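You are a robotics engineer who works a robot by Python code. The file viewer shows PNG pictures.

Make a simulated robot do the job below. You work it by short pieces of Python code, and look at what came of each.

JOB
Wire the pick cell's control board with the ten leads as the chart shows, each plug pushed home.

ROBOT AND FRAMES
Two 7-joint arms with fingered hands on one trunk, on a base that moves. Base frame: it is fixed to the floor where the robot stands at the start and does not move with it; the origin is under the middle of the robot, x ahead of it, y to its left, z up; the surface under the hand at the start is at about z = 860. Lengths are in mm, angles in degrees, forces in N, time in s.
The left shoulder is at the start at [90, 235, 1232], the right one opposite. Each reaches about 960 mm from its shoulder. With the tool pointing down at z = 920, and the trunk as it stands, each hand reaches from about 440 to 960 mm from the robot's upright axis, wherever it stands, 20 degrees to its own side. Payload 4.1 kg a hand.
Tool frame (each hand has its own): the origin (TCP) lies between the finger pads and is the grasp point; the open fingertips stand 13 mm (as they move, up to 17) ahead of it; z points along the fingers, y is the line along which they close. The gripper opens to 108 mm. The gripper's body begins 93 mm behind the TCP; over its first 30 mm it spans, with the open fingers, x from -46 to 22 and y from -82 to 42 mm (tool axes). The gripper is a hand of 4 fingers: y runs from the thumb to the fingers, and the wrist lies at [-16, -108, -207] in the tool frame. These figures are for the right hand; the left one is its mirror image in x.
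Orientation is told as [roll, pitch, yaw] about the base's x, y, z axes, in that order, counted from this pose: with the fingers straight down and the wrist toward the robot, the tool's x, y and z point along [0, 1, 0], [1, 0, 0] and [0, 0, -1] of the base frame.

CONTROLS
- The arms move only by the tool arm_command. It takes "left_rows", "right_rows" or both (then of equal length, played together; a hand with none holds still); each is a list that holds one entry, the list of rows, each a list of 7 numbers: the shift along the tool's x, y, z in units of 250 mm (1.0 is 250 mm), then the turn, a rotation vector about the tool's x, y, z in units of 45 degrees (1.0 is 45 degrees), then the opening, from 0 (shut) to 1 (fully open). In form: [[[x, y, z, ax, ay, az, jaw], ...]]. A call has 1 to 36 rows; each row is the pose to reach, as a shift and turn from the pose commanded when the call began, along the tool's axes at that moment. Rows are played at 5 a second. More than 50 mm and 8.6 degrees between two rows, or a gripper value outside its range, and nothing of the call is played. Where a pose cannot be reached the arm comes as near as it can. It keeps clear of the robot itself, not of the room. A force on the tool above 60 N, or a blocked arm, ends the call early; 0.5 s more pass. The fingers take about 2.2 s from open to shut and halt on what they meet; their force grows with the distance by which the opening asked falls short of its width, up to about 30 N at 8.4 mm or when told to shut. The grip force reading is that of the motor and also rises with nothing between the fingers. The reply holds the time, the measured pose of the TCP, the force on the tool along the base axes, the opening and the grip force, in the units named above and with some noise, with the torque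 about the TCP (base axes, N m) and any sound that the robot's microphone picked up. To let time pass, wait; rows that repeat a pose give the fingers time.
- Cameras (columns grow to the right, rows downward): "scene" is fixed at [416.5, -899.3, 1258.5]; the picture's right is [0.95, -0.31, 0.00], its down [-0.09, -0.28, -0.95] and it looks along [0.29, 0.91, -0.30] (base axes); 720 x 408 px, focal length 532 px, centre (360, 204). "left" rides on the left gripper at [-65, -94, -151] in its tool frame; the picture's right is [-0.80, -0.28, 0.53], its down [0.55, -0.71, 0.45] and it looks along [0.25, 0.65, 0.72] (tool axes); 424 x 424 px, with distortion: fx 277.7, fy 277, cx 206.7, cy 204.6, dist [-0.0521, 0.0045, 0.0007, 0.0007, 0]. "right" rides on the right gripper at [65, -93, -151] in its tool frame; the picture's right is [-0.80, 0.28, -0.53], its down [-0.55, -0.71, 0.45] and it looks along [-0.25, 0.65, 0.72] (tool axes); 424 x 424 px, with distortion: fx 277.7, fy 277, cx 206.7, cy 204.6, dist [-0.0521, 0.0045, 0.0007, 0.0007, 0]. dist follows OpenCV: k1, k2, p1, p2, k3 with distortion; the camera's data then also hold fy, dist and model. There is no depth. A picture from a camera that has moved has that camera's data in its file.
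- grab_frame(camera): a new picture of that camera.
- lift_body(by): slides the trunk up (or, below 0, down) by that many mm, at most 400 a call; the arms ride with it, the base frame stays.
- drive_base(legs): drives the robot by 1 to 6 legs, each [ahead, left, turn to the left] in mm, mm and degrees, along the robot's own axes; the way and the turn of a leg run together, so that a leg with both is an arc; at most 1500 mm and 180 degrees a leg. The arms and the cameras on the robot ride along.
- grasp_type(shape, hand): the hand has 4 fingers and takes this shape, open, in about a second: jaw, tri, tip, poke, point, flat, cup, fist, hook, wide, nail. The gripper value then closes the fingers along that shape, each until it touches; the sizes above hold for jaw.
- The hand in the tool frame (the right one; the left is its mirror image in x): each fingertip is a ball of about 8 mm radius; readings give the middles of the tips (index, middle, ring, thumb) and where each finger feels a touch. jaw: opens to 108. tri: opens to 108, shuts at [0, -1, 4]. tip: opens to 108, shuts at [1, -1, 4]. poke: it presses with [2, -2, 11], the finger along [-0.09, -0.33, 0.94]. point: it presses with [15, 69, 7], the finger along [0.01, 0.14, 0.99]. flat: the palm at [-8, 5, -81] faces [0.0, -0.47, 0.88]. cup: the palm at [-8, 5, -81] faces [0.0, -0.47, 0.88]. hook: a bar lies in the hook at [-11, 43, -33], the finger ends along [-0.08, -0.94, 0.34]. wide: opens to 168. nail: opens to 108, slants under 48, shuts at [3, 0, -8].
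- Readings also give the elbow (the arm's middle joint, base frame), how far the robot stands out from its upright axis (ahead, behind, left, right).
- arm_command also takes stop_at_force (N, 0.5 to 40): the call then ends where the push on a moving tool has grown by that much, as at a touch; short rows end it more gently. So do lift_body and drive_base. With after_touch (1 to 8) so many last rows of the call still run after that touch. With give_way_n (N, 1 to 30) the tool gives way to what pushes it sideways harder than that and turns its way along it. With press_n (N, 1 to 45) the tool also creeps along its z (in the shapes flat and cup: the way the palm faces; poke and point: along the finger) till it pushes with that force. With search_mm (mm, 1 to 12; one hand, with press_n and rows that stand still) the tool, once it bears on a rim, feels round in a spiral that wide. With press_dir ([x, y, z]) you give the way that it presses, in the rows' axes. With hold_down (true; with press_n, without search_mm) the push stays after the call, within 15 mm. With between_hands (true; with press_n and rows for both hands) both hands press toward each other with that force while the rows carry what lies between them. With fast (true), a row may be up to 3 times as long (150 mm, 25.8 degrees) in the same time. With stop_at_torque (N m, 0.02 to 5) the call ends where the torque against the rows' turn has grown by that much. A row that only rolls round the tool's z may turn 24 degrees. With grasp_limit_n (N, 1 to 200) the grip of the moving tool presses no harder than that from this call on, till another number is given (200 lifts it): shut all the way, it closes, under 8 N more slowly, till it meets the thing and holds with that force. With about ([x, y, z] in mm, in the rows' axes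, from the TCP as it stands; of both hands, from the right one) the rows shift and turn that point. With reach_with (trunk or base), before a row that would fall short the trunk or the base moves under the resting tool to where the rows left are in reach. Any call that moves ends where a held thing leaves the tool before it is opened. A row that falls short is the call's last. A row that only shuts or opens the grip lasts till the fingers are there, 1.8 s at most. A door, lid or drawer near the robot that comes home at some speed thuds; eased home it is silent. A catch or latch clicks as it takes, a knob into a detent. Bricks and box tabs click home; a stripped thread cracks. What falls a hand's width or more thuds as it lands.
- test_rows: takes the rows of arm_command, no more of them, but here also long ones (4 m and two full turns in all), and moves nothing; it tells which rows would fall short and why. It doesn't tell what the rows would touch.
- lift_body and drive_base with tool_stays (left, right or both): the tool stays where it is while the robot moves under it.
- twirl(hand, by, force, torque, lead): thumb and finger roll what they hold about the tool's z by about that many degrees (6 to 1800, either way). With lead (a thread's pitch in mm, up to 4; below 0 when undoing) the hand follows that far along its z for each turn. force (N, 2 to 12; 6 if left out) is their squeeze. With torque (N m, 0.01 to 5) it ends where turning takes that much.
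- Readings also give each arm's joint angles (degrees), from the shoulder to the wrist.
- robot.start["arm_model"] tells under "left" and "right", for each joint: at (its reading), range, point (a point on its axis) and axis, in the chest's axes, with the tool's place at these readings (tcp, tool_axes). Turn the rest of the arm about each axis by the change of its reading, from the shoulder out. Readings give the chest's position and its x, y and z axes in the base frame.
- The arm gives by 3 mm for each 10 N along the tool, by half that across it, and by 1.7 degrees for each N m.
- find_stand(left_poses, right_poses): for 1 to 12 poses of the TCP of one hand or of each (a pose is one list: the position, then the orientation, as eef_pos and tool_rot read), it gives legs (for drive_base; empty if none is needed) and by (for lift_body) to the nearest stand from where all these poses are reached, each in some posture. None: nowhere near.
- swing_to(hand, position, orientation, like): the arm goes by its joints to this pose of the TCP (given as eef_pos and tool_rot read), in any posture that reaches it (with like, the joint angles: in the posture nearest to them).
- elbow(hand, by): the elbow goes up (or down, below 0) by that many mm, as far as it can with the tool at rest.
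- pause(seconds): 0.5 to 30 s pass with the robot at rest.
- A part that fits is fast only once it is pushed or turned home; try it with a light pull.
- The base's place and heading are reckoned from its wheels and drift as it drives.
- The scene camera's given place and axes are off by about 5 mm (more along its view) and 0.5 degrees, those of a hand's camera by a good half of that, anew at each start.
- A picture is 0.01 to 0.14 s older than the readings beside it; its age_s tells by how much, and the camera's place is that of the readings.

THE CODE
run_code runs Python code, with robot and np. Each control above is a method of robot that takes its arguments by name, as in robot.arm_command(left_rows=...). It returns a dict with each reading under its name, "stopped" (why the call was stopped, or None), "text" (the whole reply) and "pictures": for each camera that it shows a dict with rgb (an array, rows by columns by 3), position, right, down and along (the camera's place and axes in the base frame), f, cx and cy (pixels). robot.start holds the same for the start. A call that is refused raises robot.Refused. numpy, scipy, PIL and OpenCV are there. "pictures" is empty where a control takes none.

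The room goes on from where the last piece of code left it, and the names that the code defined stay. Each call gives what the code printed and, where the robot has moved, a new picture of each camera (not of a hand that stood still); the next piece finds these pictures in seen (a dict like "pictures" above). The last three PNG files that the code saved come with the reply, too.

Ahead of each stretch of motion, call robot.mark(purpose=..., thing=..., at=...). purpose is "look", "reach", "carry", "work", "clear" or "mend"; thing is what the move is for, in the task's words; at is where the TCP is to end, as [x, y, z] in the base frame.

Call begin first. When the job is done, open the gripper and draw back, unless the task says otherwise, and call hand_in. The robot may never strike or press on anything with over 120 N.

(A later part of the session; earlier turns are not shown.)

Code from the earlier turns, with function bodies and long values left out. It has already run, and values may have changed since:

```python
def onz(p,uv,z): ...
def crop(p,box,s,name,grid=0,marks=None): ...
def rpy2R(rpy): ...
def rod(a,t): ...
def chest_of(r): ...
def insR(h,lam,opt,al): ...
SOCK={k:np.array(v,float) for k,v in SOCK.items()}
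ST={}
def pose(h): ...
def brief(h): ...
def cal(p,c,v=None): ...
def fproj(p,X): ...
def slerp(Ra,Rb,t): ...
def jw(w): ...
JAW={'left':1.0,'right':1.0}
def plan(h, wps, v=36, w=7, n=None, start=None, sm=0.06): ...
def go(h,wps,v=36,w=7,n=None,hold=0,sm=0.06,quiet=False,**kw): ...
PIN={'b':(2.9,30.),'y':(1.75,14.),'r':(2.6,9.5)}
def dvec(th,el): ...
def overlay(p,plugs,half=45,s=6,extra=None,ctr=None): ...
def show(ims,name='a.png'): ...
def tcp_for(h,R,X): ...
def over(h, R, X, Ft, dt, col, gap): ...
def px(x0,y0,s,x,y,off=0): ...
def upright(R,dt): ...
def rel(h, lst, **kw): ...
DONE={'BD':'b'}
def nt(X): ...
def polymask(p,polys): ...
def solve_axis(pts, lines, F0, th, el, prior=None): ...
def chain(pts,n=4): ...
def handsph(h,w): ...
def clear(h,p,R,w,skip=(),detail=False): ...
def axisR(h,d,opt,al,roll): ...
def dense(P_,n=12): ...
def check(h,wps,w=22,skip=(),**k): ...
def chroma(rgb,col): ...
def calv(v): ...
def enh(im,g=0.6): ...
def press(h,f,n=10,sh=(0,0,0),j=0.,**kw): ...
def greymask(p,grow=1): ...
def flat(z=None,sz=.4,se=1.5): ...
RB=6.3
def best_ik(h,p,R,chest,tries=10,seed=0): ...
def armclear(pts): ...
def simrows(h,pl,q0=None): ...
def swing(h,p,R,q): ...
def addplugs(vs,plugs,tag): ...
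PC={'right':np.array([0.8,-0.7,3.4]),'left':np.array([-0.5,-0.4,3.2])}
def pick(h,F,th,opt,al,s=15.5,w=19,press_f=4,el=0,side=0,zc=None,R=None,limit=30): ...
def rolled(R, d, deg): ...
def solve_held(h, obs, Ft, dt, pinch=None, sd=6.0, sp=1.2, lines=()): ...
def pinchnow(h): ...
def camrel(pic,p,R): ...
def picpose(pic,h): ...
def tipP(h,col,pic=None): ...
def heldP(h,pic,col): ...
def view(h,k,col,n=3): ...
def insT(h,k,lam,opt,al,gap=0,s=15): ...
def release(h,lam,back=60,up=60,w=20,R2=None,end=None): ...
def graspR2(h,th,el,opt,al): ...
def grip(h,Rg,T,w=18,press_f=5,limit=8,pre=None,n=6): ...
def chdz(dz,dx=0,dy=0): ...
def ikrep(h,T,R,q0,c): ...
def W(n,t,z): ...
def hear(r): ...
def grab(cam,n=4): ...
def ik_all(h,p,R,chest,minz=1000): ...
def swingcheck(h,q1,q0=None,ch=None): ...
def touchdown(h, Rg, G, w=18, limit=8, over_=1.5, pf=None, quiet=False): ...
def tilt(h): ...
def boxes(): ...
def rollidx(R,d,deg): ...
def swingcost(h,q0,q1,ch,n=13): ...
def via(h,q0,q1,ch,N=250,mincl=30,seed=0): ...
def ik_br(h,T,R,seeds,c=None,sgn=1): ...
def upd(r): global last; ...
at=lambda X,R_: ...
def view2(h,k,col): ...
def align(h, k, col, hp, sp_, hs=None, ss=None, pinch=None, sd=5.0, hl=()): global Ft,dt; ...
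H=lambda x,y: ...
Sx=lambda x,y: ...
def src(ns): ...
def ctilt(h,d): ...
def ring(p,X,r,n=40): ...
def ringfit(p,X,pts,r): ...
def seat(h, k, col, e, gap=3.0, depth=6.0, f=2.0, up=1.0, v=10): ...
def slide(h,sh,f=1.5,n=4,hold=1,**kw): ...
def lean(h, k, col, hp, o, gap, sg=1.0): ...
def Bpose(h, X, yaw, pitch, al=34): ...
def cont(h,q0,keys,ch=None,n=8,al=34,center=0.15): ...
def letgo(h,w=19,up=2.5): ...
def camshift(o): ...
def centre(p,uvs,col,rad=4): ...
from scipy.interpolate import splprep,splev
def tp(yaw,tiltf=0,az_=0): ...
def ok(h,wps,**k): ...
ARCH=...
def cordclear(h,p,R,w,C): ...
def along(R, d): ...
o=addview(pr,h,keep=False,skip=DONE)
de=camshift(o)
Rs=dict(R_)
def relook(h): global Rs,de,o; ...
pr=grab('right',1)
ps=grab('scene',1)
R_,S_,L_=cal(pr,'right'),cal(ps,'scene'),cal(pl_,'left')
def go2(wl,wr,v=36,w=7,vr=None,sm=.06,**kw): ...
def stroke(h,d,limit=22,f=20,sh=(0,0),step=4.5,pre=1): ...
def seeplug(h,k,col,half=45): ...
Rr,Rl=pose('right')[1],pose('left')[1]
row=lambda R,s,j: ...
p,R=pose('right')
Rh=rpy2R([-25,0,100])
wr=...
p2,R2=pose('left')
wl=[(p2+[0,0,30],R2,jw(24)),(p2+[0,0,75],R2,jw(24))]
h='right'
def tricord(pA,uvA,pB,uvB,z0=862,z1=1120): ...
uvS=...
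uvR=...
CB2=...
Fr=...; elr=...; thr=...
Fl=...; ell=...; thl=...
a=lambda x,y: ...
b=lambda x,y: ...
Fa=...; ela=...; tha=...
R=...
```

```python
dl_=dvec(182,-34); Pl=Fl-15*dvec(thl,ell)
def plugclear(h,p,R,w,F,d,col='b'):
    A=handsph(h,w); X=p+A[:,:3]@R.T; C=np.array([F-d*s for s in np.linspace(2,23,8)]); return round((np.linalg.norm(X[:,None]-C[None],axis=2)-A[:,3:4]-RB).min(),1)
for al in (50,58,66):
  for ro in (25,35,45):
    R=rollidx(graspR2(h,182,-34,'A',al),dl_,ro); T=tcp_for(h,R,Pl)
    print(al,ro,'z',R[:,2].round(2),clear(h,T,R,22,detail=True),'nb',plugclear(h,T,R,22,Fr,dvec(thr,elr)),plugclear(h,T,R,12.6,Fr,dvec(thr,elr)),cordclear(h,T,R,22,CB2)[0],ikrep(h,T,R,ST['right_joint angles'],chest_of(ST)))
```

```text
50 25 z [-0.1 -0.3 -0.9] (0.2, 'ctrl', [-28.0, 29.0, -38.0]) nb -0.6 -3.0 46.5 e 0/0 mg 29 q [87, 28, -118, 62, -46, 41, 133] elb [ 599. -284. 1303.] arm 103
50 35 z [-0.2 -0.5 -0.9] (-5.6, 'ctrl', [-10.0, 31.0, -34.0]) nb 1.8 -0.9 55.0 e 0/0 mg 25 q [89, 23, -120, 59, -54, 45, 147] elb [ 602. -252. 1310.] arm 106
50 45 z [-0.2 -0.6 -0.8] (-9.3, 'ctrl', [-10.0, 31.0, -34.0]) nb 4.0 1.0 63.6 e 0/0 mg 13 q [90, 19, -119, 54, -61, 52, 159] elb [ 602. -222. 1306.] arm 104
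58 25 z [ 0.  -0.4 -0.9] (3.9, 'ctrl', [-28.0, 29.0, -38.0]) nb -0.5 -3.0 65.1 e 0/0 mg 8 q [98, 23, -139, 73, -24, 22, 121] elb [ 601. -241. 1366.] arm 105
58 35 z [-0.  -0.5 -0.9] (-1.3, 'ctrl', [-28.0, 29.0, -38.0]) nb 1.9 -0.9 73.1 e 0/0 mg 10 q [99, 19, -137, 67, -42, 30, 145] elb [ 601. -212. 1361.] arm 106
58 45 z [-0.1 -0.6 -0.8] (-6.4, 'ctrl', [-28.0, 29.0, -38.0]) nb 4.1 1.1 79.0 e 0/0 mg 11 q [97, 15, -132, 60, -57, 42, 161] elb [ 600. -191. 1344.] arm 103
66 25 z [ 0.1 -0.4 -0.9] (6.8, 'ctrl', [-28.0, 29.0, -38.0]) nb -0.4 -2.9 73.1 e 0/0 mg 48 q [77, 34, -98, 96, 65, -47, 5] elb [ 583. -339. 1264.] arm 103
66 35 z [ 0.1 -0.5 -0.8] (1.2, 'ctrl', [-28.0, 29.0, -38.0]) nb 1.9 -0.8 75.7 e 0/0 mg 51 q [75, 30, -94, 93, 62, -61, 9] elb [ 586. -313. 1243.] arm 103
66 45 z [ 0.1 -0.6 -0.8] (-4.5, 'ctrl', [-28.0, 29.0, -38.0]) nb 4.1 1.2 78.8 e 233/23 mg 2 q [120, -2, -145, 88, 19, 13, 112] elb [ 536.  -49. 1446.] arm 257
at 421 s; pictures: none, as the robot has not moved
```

```python
Rg=rollidx(graspR2(h,182,-34,'A',64),dl_,24); Tg=tcp_for(h,Rg,Pl); Tp=Tg-Rg[:,2]*32
p,R=pose(h); wps=[(Tp-Rg[:,2]*35+[-15,-10,0],slerp(R,Rg,.8),jw(20)),(Tp,Rg,jw(20))]
simrows(h,plan(h,wps))
if ok(h,wps):
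    robot.mark(purpose='reach',thing='third blue lead, first plug',at=[float(x) for x in Tg])
    go(h,wps,grasp_limit_n=7); relook(h)
    P1=[(Fl,dvec(thl,ell),'b'),(Fr,dvec(thr,elr),'b')]
    show([enh(overlay(Rs,P1,half=60,s=7)),enh(overlay(S_,P1,half=28,s=15))])
```

```text
sim: q [111, 18, -145, 93, 40, 3, 66] worst 65 minmarg 2 arm 146 maxstep 9 elbow [ 585. -185. 1435.]
8 rows: every row is in reach
t 424.0 right pos [759.4, -26.0, 923.1] rot [-10.1, 19.8, 78.6] F [-0.6, 0.4, 0.8] T [0.01, 0.01, -0.02] open 22.9 grip 0.0 q [110.8, 18.3, -146.8, 96.9, 61.2, -1.0, 44.2] tips [-0.3, 18.6, 3.5] [-0.6, -18.8, 2.3] stopped None
   >> right joints allow a turn about the tool's z of: [170.0, 0.0]
   err [0.8 0.2 0.7] ang 0.6
right PC(0.5,1.2|0.05) CT(1.0,1.1|0.06)
de [-0.1 -0.2 -0.6]
at 424 s; pictures: scene, right, a.png
```

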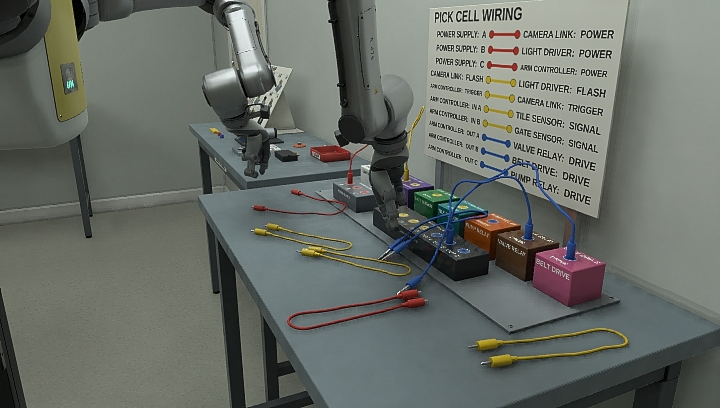

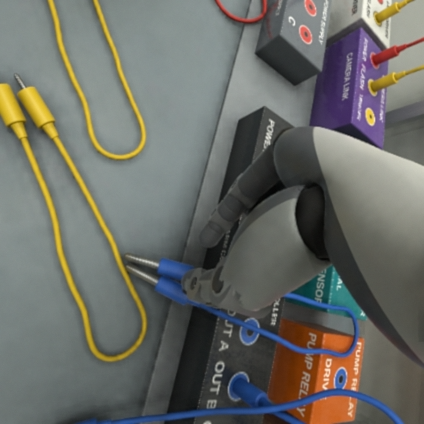

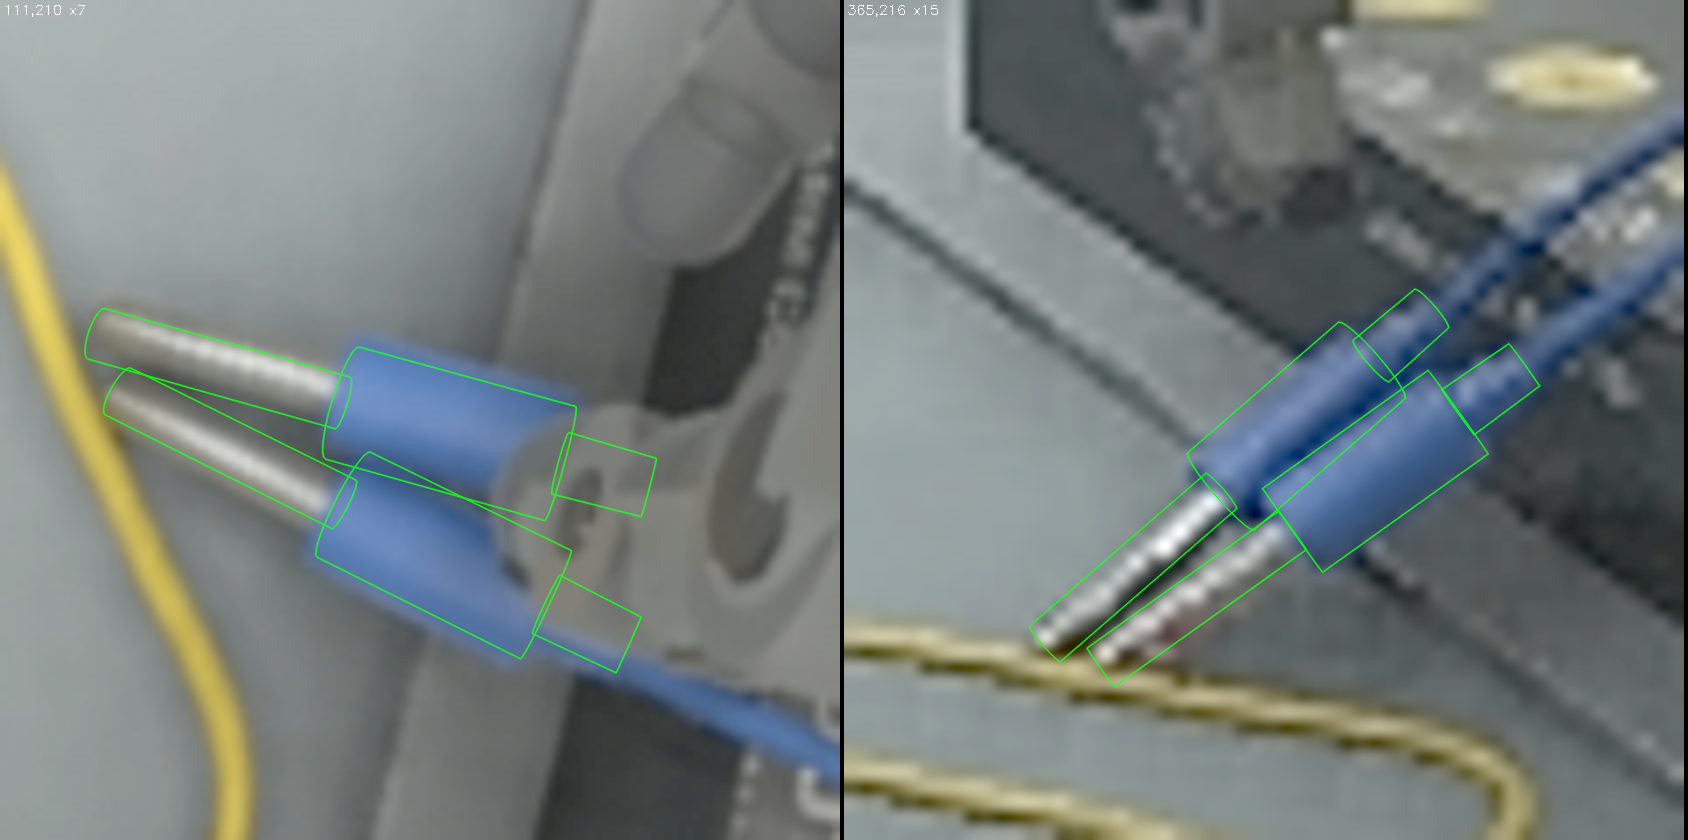

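```python
a=lambda x,y:px(111,210,7,x,y); b=lambda x,y:px(365,216,15,x,y,844)
Fl,thl,ell=solve_axis([(Rs,0,a(342,395),.4),(Rs,-25,a(567,450),.9),(Rs,29,a(97,330),.6),(S_,0,b(1222,490),.5),(S_,-25,b(1378,362),.5),(S_,29,b(1045,642),.6)],[],Fl,thl,ell)
dl_=dvec(thl,ell); Pl=Fl-15.5*dl_
Rg=rollidx(graspR2(h,thl,ell,'A',64),dl_,25); p,R=picpose(pr,h); pm,Rm=pose(h); Tg=tcp_for(h,Rg,Pl); T=Tg+(pm-p-de)
print(clear(h,Tg,Rg,22,detail=True),plugclear(h,Tg,Rg,22,Fr,dvec(thr,elr)))
Ti,Ri=insT(h,'PR',128,'A',62,38,16)
wps=[(T,Rg,jw(20)),(T+[-15,10,50],Rg,jw(20)),(np.array([800,10,1000.]),slerp(Rg,Ri,.8),jw(20)),(Ti,Ri,jw(20))]
ok(h,wps); simrows(h,plan(h,wps)); print(ST['right_elbow'])
```

```text
F [749.3 -40.1 880.8] th,el [187.5 -32.7] sd [0.3 0.3 0.6 0.9 1.7] res [ 0.9  0.1 -0.7  0.3 -0.2  0.1 -0.3  0.3 -1.   0.3 -0.3  0. ]
(4.9, 'ctrl', [-28.0, 29.0, -38.0]) -2.5
17 rows: every row is in reach
sim: q [94, 17, -133, 77, 26, -62, 71] worst 72 minmarg 2 arm 75 maxstep 13 elbow [ 602. -208. 1324.]
[583.5, -188.3, 1439.6]
at 424 s; pictures: scene
```

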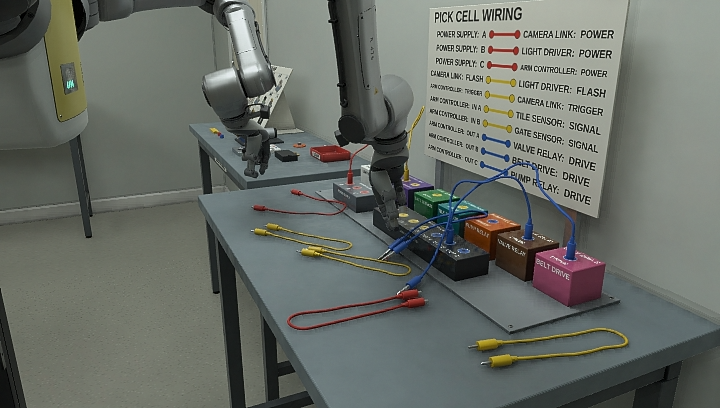

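```python
go(h,[(T,Rg,jw(20))],v=9,w=3,stop_at_force=3); relook(h)
P1=[(Fl,dl_,'b')]
p,R=picpose(pr,h); v=R.T@(Pl-p-de)-PC[h]; print('offset in tool',v,'axis',R.T@dl_)
show([enh(overlay(Rs,P1,half=60,s=7)),enh(overlay(S_,P1,half=28,s=15))])
```

```text
t 426.6 right pos [763.2, -37.9, 890.7] rot [-9.4, 21.0, 83.2] F [-0.3, -0.1, 0.1] T [0.01, -0.02, 0.0] open 22.3 grip 0.0 q [105.3, 19.4, -139.6, 94.4, 91.9, -8.4, 6.1] tips [-0.3, 18.6, 3.5] [-0.6, -18.8, 2.3] stopped None
   >> right_touch: [-, -, -, [-4.1, -11.3, 5.0]]
   >> right joints allow a turn about the tool's z of: [0.0, 0.0]
   err [ 0.2  1.3 -1.9] ang 0.2
right PC(0.5,-0.2|0.07) CT(1.0,0.2|0.06)
de [-0.4  0.4 -0.2]
offset in tool [-0.3  0.1 -1.1] axis [0.9 0.  0.4]
at 427 s; pictures: scene, right, a.png
```

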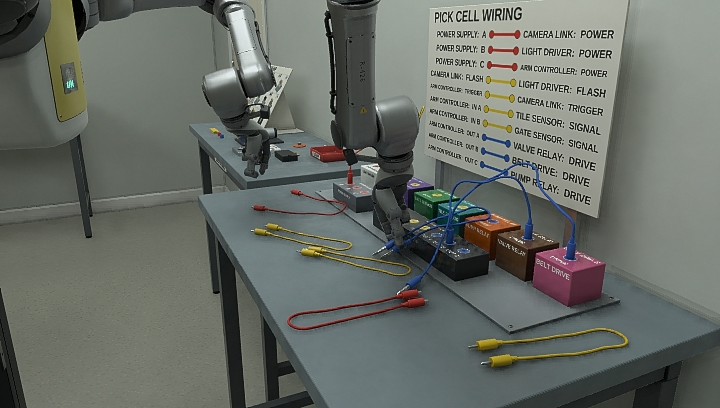

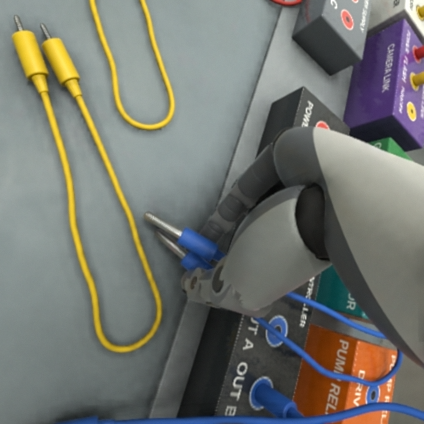

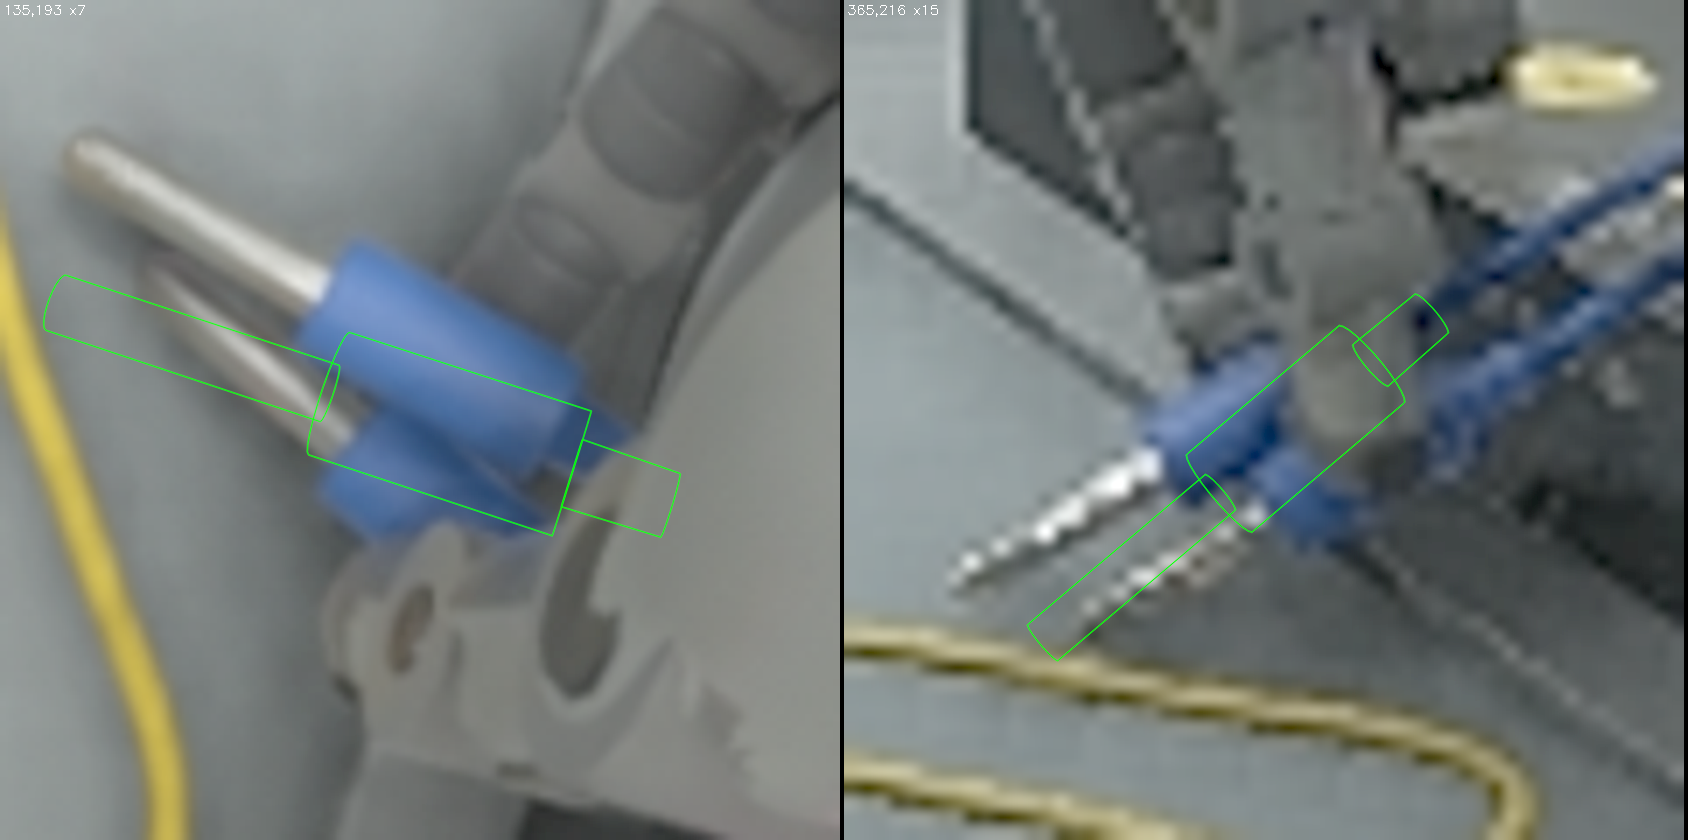

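```python
a=lambda x,y:px(135,193,7,x,y); b=lambda x,y:px(365,216,15,x,y,844)
Fl,thl,ell=solve_axis([(Rs,0,a(330,290),.4),(Rs,-25,a(556,420),.6),(Rs,29,a(72,152),.6),(S_,0,b(1168,458),.5),(S_,29,b(952,588),.6)],[],Fl,thl,ell)
Fr,thr,elr=solve_axis([(Rs,0,a(352,450),.5),(Rs,29,a(145,262),.7),(S_,0,b(1275,505),.6),(S_,29,b(1060,640),1.)],[],Fr,thr,elr)
dl_=dvec(thl,ell); dr_=dvec(thr,elr); p,R=picpose(pr,h)
for nm,F_,d_ in (('l',Fl,dl_),('r',Fr,dr_)):
    print(nm,'in tool at s=15',R.T@(F_-15*d_-p-de),'axis',R.T@d_,'tip',F_+29*d_)
show([enh(overlay(Rs,[(Fl,dl_,'b'),(Fr,dr_,'b')],half=60,s=7)),enh(overlay(S_,[(Fl,dl_,'b'),(Fr,dr_,'b')],half=28,s=15))])
```

```text
F [744.  -31.8 882.3] th,el [175.7 -28.1] sd [0.5 0.3 1.  1.1 3. ] res [-0.   0.9 -0.4 -0.9  0.7 -0.1 -1.6  0.5  0.5 -0.7]
F [755.  -43.6 879.2] th,el [159.7 -32.5] sd [0.7 0.4 1.2 1.8 3.3] res [-0.2 -0.2  0.1  0.3 -0.3  0.5  0.9 -1.2]
l in tool at s=15 [ 5.8  4.  -0.6] axis [0.9 0.1 0.3] tip [718.5 -29.9 868.6]
r in tool at s=15 [-4.3 -8.3  8.2] axis [0.9 0.4 0.3] tip [732.1 -35.1 863.6]
at 427 s; pictures: a.png
```

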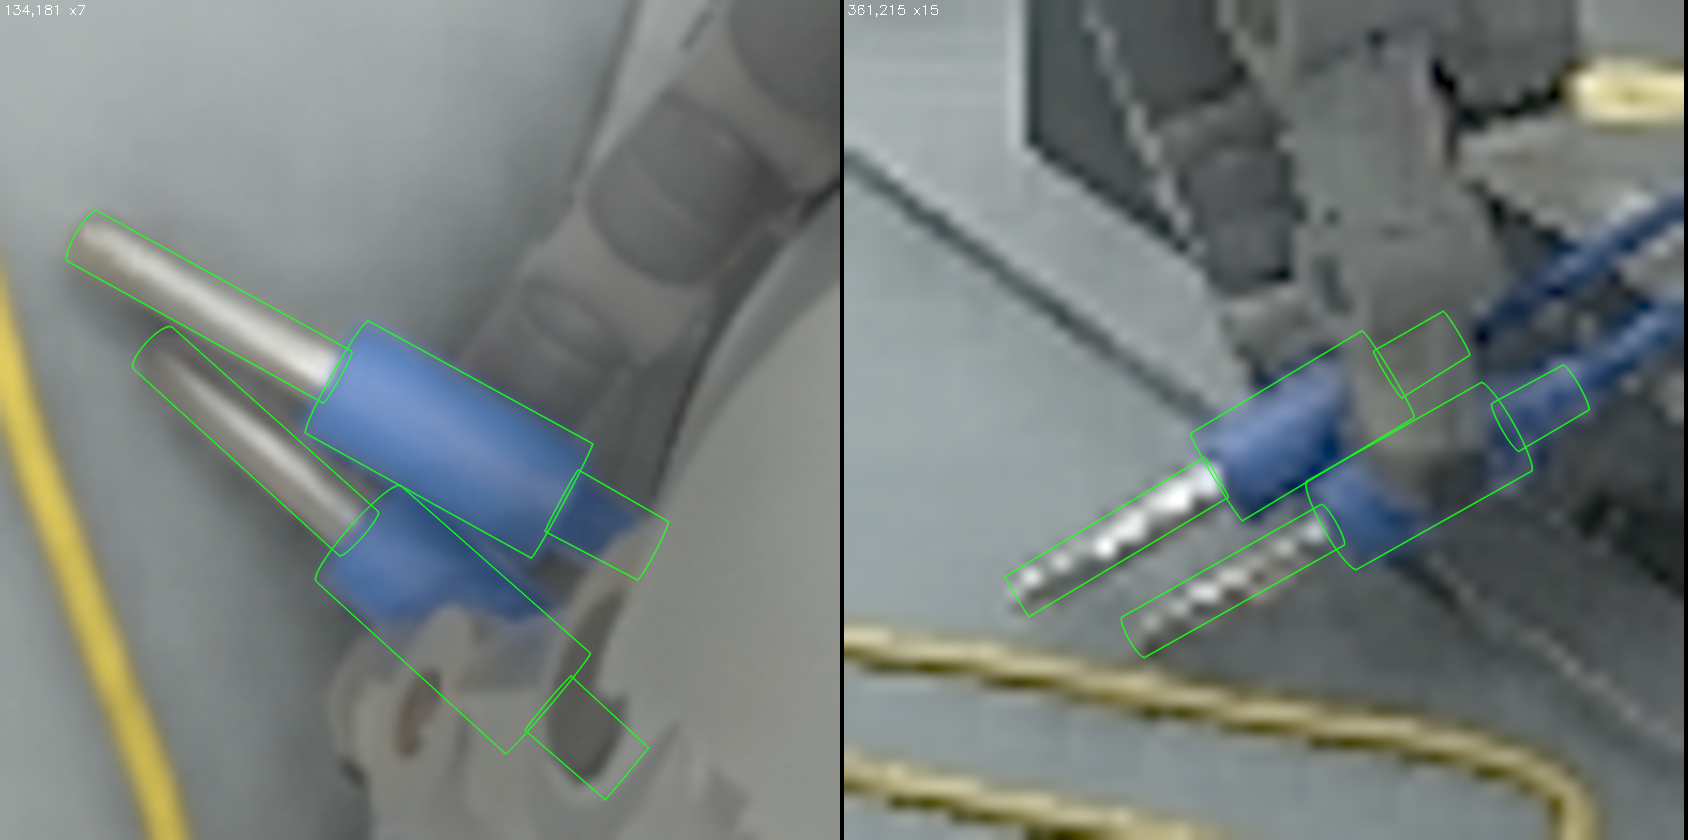

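```python
sh=R@np.array([4.5,2.5,-3.8]); dt=R.T@dl_
rel(h,[(sh*.6,jw(20)),(sh,jw(20)),(sh,0.),(sh,0.)],grasp_limit_n=7); brief(h); ctilt(h,dt); tilt(h)
relook(h); show([enh(crop(pr,(134,181,254,301),7,'c.png'),.7),enh(crop(ps,(361,215,417,271),15,'c.png'),.7)])
```

```text
t 429.3 right pos [758.5, -34.0, 892.5] rot [-9.3, 21.0, 83.2] F [0.5, 0.3, 0.5] T [-0.02, 0.0, -0.05] open 11.5 grip 4.4 q [103.5, 21.5, -136.7, 95.3, 84.5, -11.5, 11.1] tips [1.0, 12.9, 3.9] [-0.2, -14.1, 3.1] stopped None
   >> right_touch: [[1.7, 6.4, 4.3], -, -, [-0.5, -8.0, 3.4]]
   >> right joints allow a turn about the tool's z of: [0.0, 0.0]
tilt idx 1 thumb 4 mean 2 | axial -0.1 0.6 | touch dist 14.6 tips 27.0
contact vec idx [ 0.7 -6.5  0.4] thumb [-0.3  6.1  0.3] touch dist 14.6 tips 27.0
right PC(-0.2,-1.8|0.07) CT(-0.9,-1.8|0.06)
de [-0.3  0.5  0.6]
at 430 s; pictures: scene, right, c.png, a.png
```

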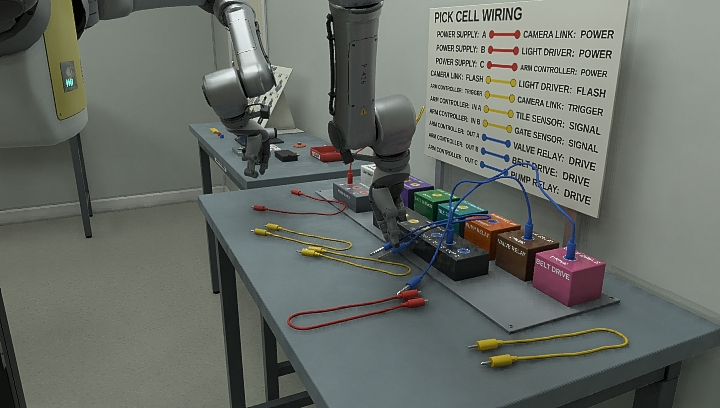

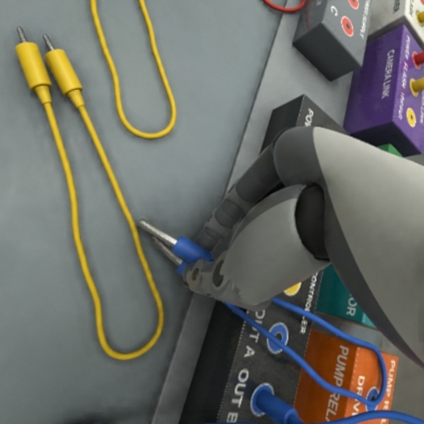

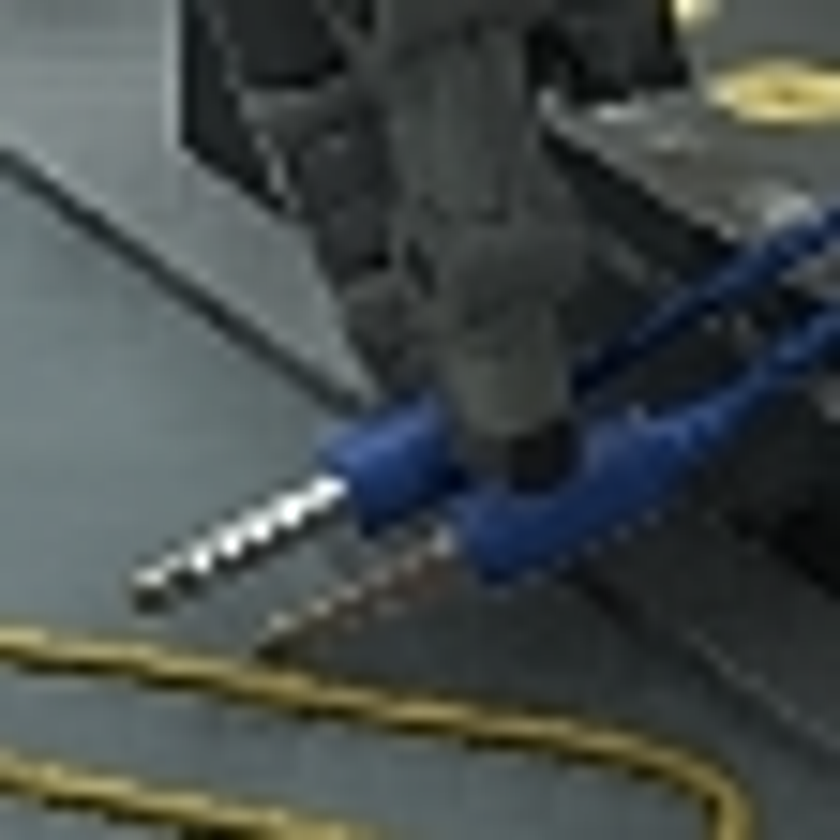

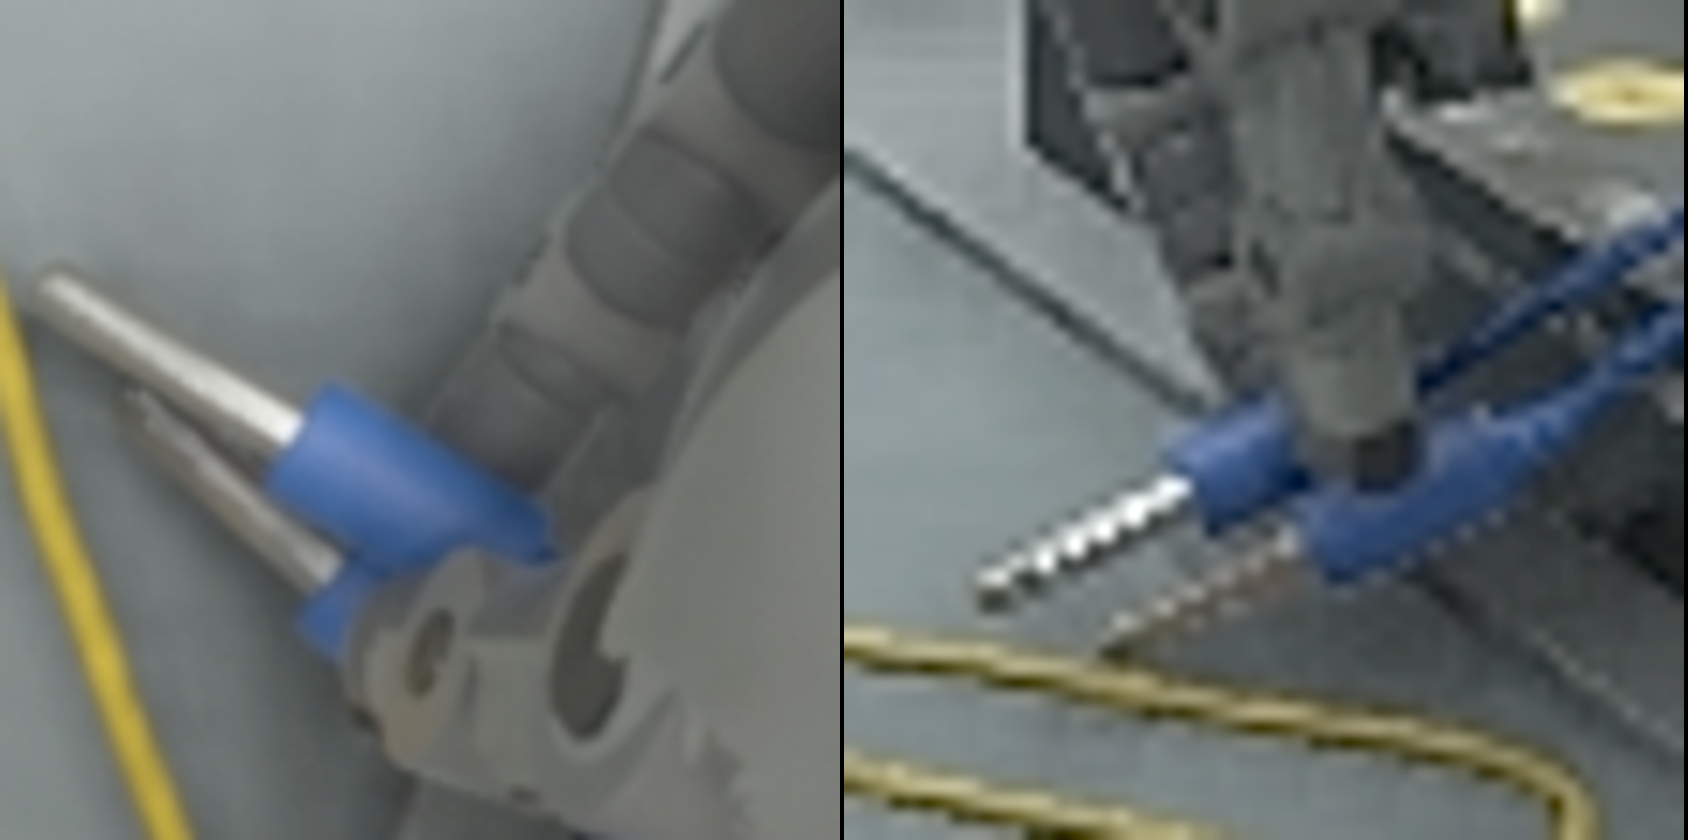

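```python
P_=picpose(pr,h); P_=(P_[0]+de,P_[1]); pin=pinchnow(h); Ft=pin+15*dt; a=lambda x,y:px(134,181,7,x,y); b=lambda x,y:px(361,215,15,x,y,844)
obs=[(Rs,P_,0,a(303,435),.5),(Rs,P_,29,a(38,280),.6),(S_,P_,29,b(978,598),.7),(S_,P_,0,b(1190,490),.7)]
Ft,dt=solve_held(h,obs,Ft,dt,pinch=pin,sd=8,sp=.8)
k='PR'; col='b'; p,R=pose(h)
Ri=upright(insR(h,127,'A',68),dt); Ti=over(h,Ri,SOCK[k],Ft,dt,col,10)
wps=[(p+[-8,10,35],R,0.),(np.array([775,15,985.]),slerp(R,Ri,.5),0.),(np.array([850,5,1010.]),slerp(R,Ri,.95),0.),(Ti+[-14,18,8],Ri,0.),(Ti,Ri,0.)]
pl=plan(h,wps,v=30,sm=.04); print([(clear(h,a,b,14,(),True)[:2],cordclear(h,a,b,14,CB2)[0]) for a,b,j in pl]); simrows(h,pl); ok(h,wps,v=30,sm=.04)
print(clear(h,Ti-[0,0,39],Ri,14,('P',),True),cordclear(h,Ti-[0,0,39],Ri,14,CB2))
```

```text
F [19.9  1.   8.3] d [97.1  9.7 21.9] dang [-5.3  2. ] sd [0.3 0.4 0.6 1.7 1.3] res [-0.9 -0.7  1.2  0.9 -0.1 -0.6 -0.4 -0.  -0.7  0.3  0.9 -0.  -0.   0.  -0.1 -0.2]
[((12.5, 'ctrl'), np.float64(81.3)), ((30.4, 'ctrl'), np.float64(87.7)), ((32.2, 'ctrl'), np.float64(94.5)), ((32.9, 'ctrl'), np.float64(98.5)), ((37.1, 'ctrl'), np.float64(100.7)), ((44.4, 'ctrl'), np.float64(102.0)), ((53.7, 'ctrl'), np.float64(103.6)), ((62.8, 'ctrl'), np.float64(102.0)), ((69.6, 'ctrl'), np.float64(93.3)), ((75.8, 'ctrl'), np.float64(82.6)), ((79.0, 'T'), np.float64(72.5)), ((75.6, 'T'), np.float64(63.0)), ((70.3, 'T'), np.float64(49.7)), ((63.8, 'T'), np.float64(32.3)), ((58.0, 'cordAOB'), np.float64(27.3)), ((54.0, 'T'), np.float64(26.6)), ((47.4, 'ctrl'), np.float64(21.1)), ((43.8, 'ctrl'), np.float64(19.6))]
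sim: q [95, 7, -143, 71, 33, -68, 66] worst 0 minmarg 4 arm 39 maxstep 18 elbow [ 593. -149. 1312.]
18 rows: every row is in reach
(7.3, 'T', [8.0, 38.0, -40.0]) (np.float64(33.7), [-2.0, -31.0, -68.0])
at 430 s; pictures: scene
```

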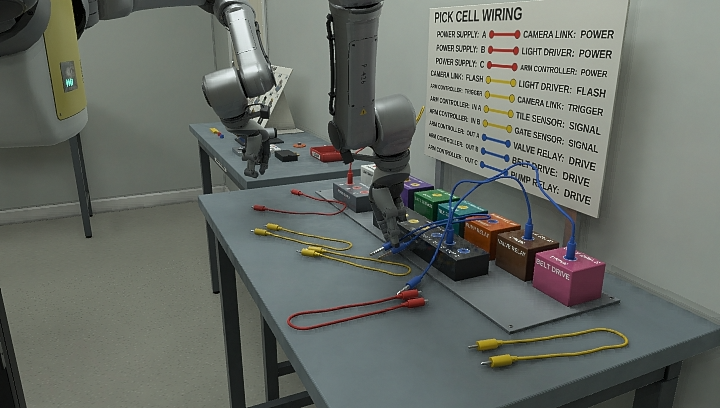

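```python
def hoverview(h,k,col,half=60,hs=30):
    relook(h); X=tipP(h,col,pr)+de; print('tip-sock',X-SOCK[k]); c=X+[0,0,PIN[col][1]*.6]; p,R=picpose(pr,h); P=[(p+de+R@Ft,R@dt,col)]
    show([enh(overlay(Rs,P,half=half,s=840//(2*half),extra=[SOCK[k]],ctr=c)),enh(overlay(S_,P,half=hs,s=840//(2*hs),extra=[SOCK[k]],ctr=c))])
robot.mark(purpose='carry',thing='blue plug to PUMP RELAY: DRIVE',at=[float(x) for x in Ti])
go(h,wps,v=30,sm=.04,grasp_limit_n=9); ctilt(h,dt); hoverview(h,k,col)
```

```text
t 434.6 right pos [939.1, -75.0, 986.8] rot [-77.4, 5.6, 36.2] F [0.4, -1.1, 0.5] T [0.0, 0.03, -0.04] open 10.0 grip 9.1 q [86.1, 14.8, -125.6, 71.3, 20.4, -75.8, 52.9] tips [1.8, 11.1, 4.3] [-0.2, -12.1, 2.8] stopped None
   >> right_touch: [[1.3, 6.7, 4.9], -, -, [1.0, -6.1, 3.8]]
   >> right joints allow a turn about the tool's z of: [60.0, -80.0]
   err [-0.3 -2.8 -0. ] ang 0.4
tilt idx 9 thumb 7 mean 8 | axial -0.8 2.0 | touch dist 12.9 tips 23.3
right TS(5.9,0.8|0.14) PR(5.7,-2.3|0.19)
de [-0.  -0.  -1.3]
tip-sock [-0.4 -1.  10.4]
at 435 s; pictures: scene, right, a.png
```

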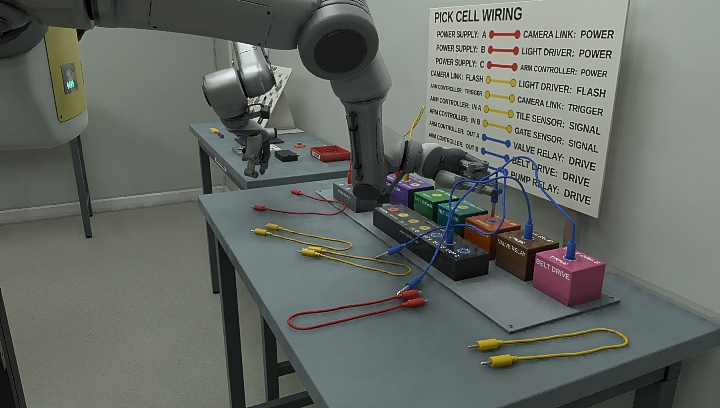

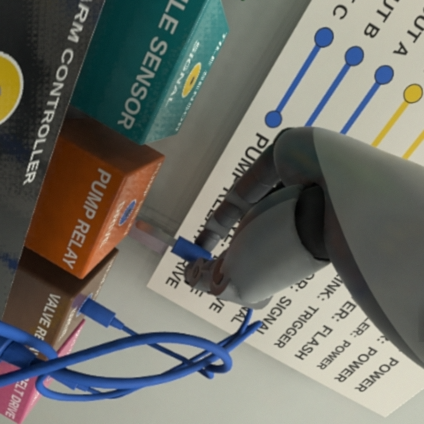

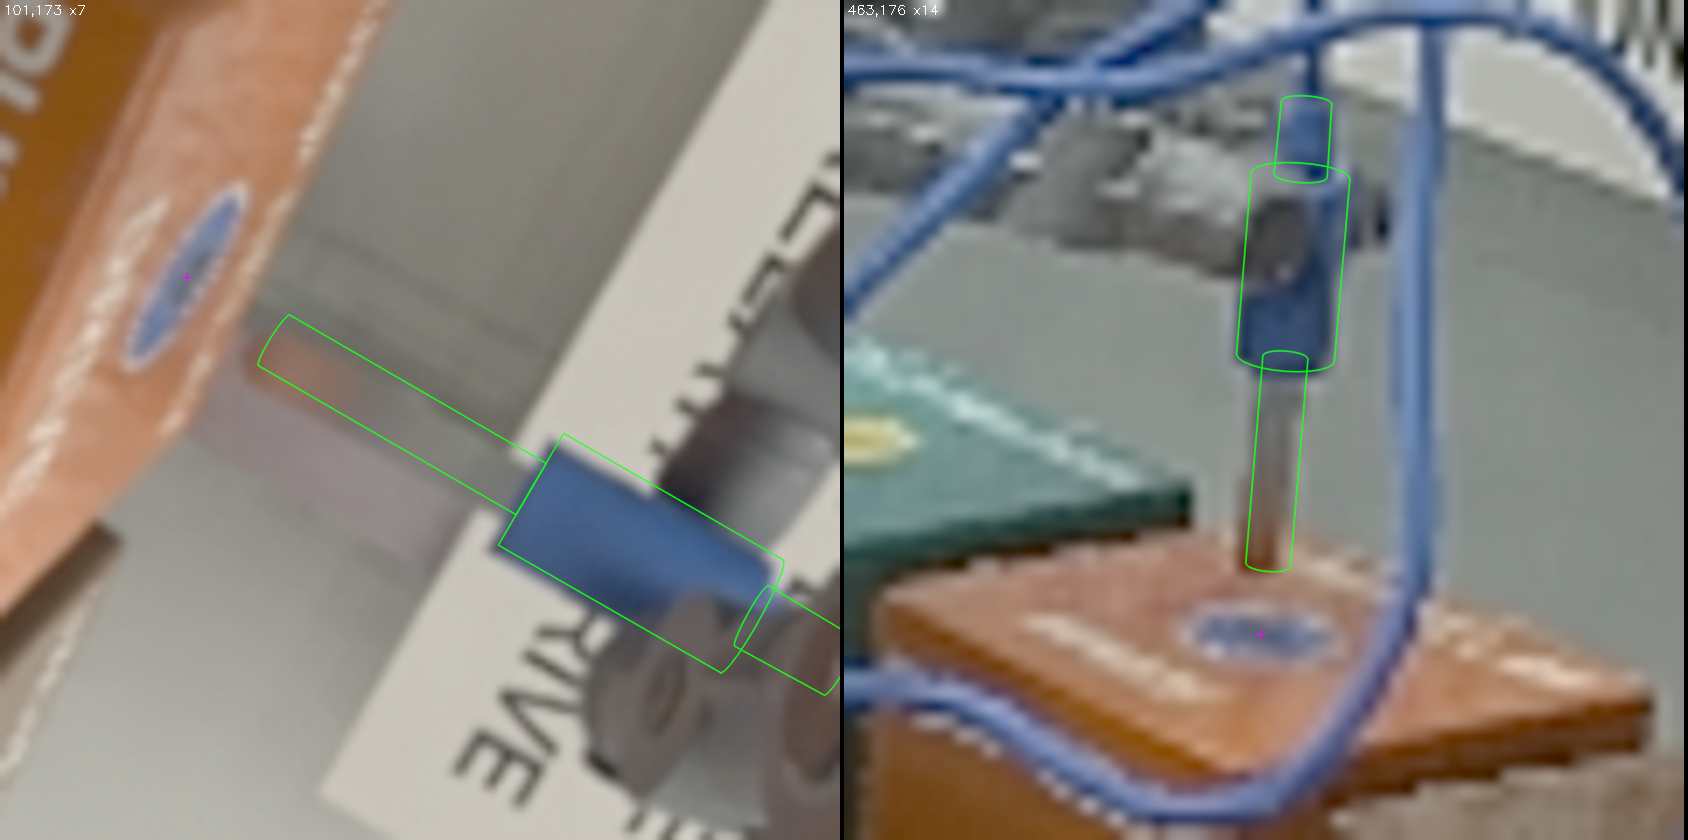

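```python
a=lambda x,y:px(101,173,7,x,y); b=lambda x,y:px(463,176,14,x,y,844)
hp=[(29,a(258,352),.6),(0,a(522,497),.4)]
sp=[(29,b(1256,575),.4),(0,b(1283,368),.4),(-35.5,b(1311,105),.8)]
e=align(h,k,col,hp,sp,hs=[(SOCK[k],a(184,277)),(SOCK['TS'],o['TS'])],ss=b(1258,634))
robot.mark(purpose='work',thing='blue plug into PUMP RELAY: DRIVE',at=[float(x) for x in SOCK[k]+[0,0,18]])
seat(h,k,col,e,gap=3,depth=12,f=3); hoverview(h,k,col)
```

```text
e [  3.8   2.6 -10. ] sd [0.6 0.5 0.3] dir [ -5.3  -1.3 -99.8] delta [ 0.2 -0.  -1.3] maxres 1.3
t 437.6 right pos [939.7, -71.4, 966.2] rot [-78.4, 2.6, 36.2] F [0.1, 0.5, 2.0] T [0.0, 0.02, 0.01] open 10.0 grip 8.3 q [81.1, 13.4, -123.4, 66.1, 14.6, -76.6, 53.8] tips [1.8, 11.1, 4.3] [0.5, -13.1, 3.3] stopped stopped in row 5 (right hand): the force on the tool changed by as much as was asked; the commanded pose now lies on the row's line, as far along as the tool got
   >> right_touch: [[2.7, 6.7, 4.3], -, -, [0.1, -6.9, 3.5]]
   >> right joints allow a turn about the tool's z of: [50.0, -80.0]
   >> stopped in row 5 (right hand): the force on the tool changed by as much as was asked; the commanded pose now lies on the row's line, as far along as the tool got
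tip below surface 10.6 lateral [-0.5  1.9]
tilt idx -2 thumb 3 mean 0 | axial 0.7 -0.1 | touch dist 13.9 tips 24.3
right AIB(0.1,0.0|0.09)
de [-0.  -0.  -0.1]
tip-sock [  1.9   1.4 -10.5]
at 438 s; pictures: scene, right, a.png
```

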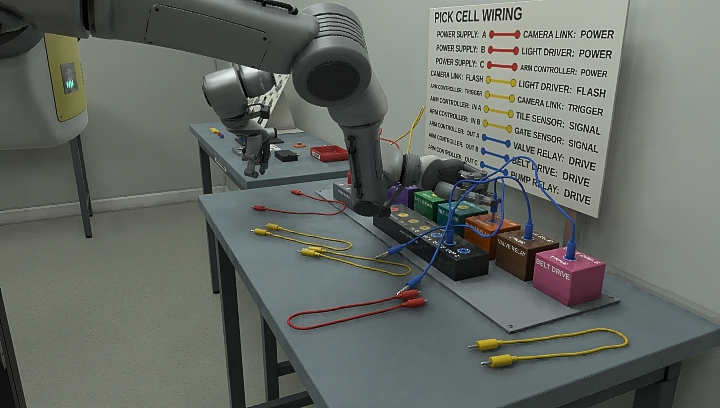

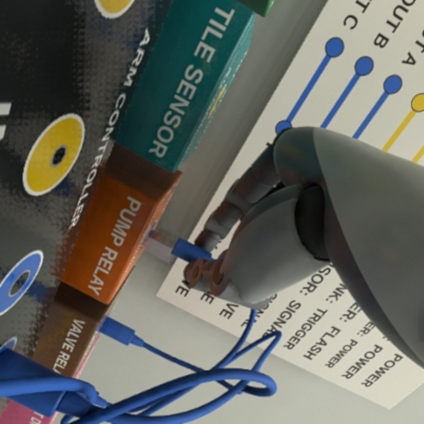

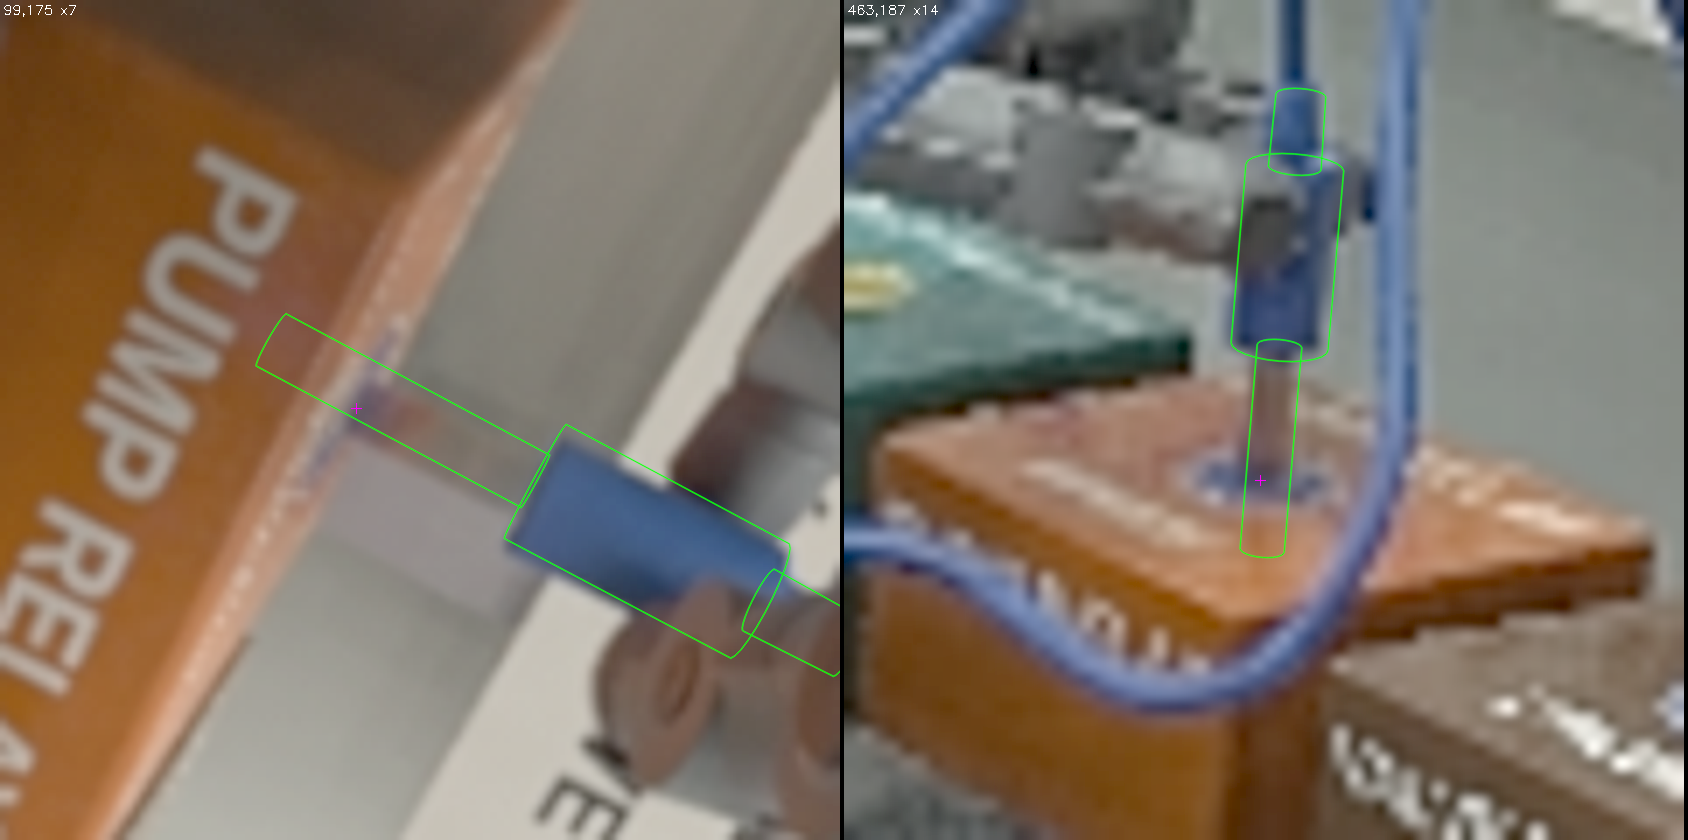

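```python
def pivot(h,deg,sh=(0,0,0)):
    # steepen the hand about the closing axis through the pinch; the plug stays put
    global Ft,dt
    p,R=pose(h); pin=pinchnow(h); R2=rod(R[:,1],np.radians(deg))@R
    if R2[2,2]>R[2,2]: R2=rod(R[:,1],-np.radians(deg))@R
    go(h,[(p+R@pin+sh-R2@pin,R2,0.)],w=6,quiet=True); Ft=pin+R2.T@R@(Ft-pin); dt=R2.T@R@dt
pivot(h,14,sh=(-0.8,-0.8,0)); print(ST['right_ft_force']); ctilt(h,dt)
print(clear(h,pose(h)[0]-[0,0,22],pose(h)[1],14,('P',),True))
stroke(h,26.5,limit=23,f=20); seeplug(h,k,col)
```

```text
[0.0, -1.0, 0.0]
tilt idx -3 thumb 12 mean 5 | axial -0.8 0.7 | touch dist 12.5 tips 23.7
(16.2, 'T', [7.0, 35.0, -34.0])
   !! heard: snap
t 441.0 right pos [939.6, -72.9, 947.0] rot [-64.8, 2.1, 36.3] F [0.2, 0.1, 13.3] T [-0.03, -0.04, 0.03] open 9.5 grip 23.1 q [80.4, 17.3, -118.0, 68.7, 17.6, -68.5, 56.3] tips [0.9, 10.8, 3.5] [0.7, -10.7, 3.1] stopped None
   >> right_touch: [[0.9, 6.9, 3.7], -, -, [-0.6, -6.1, 3.4]]
   >> right joints allow a turn about the tool's z of: [60.0, -80.0]
   >> heard: snap
moved [  0.4   0.5 -20.6]
tilt idx 3 thumb 10 mean 6 | axial -0.1 -0.8 | touch dist 13.1 tips 21.5
right AIB(1.0,-0.7|0.05) AOA(1.0,-1.2|0.06)
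de [-0.1  0.4 -0.7]
at 441 s; pictures: scene, right, a.png
```

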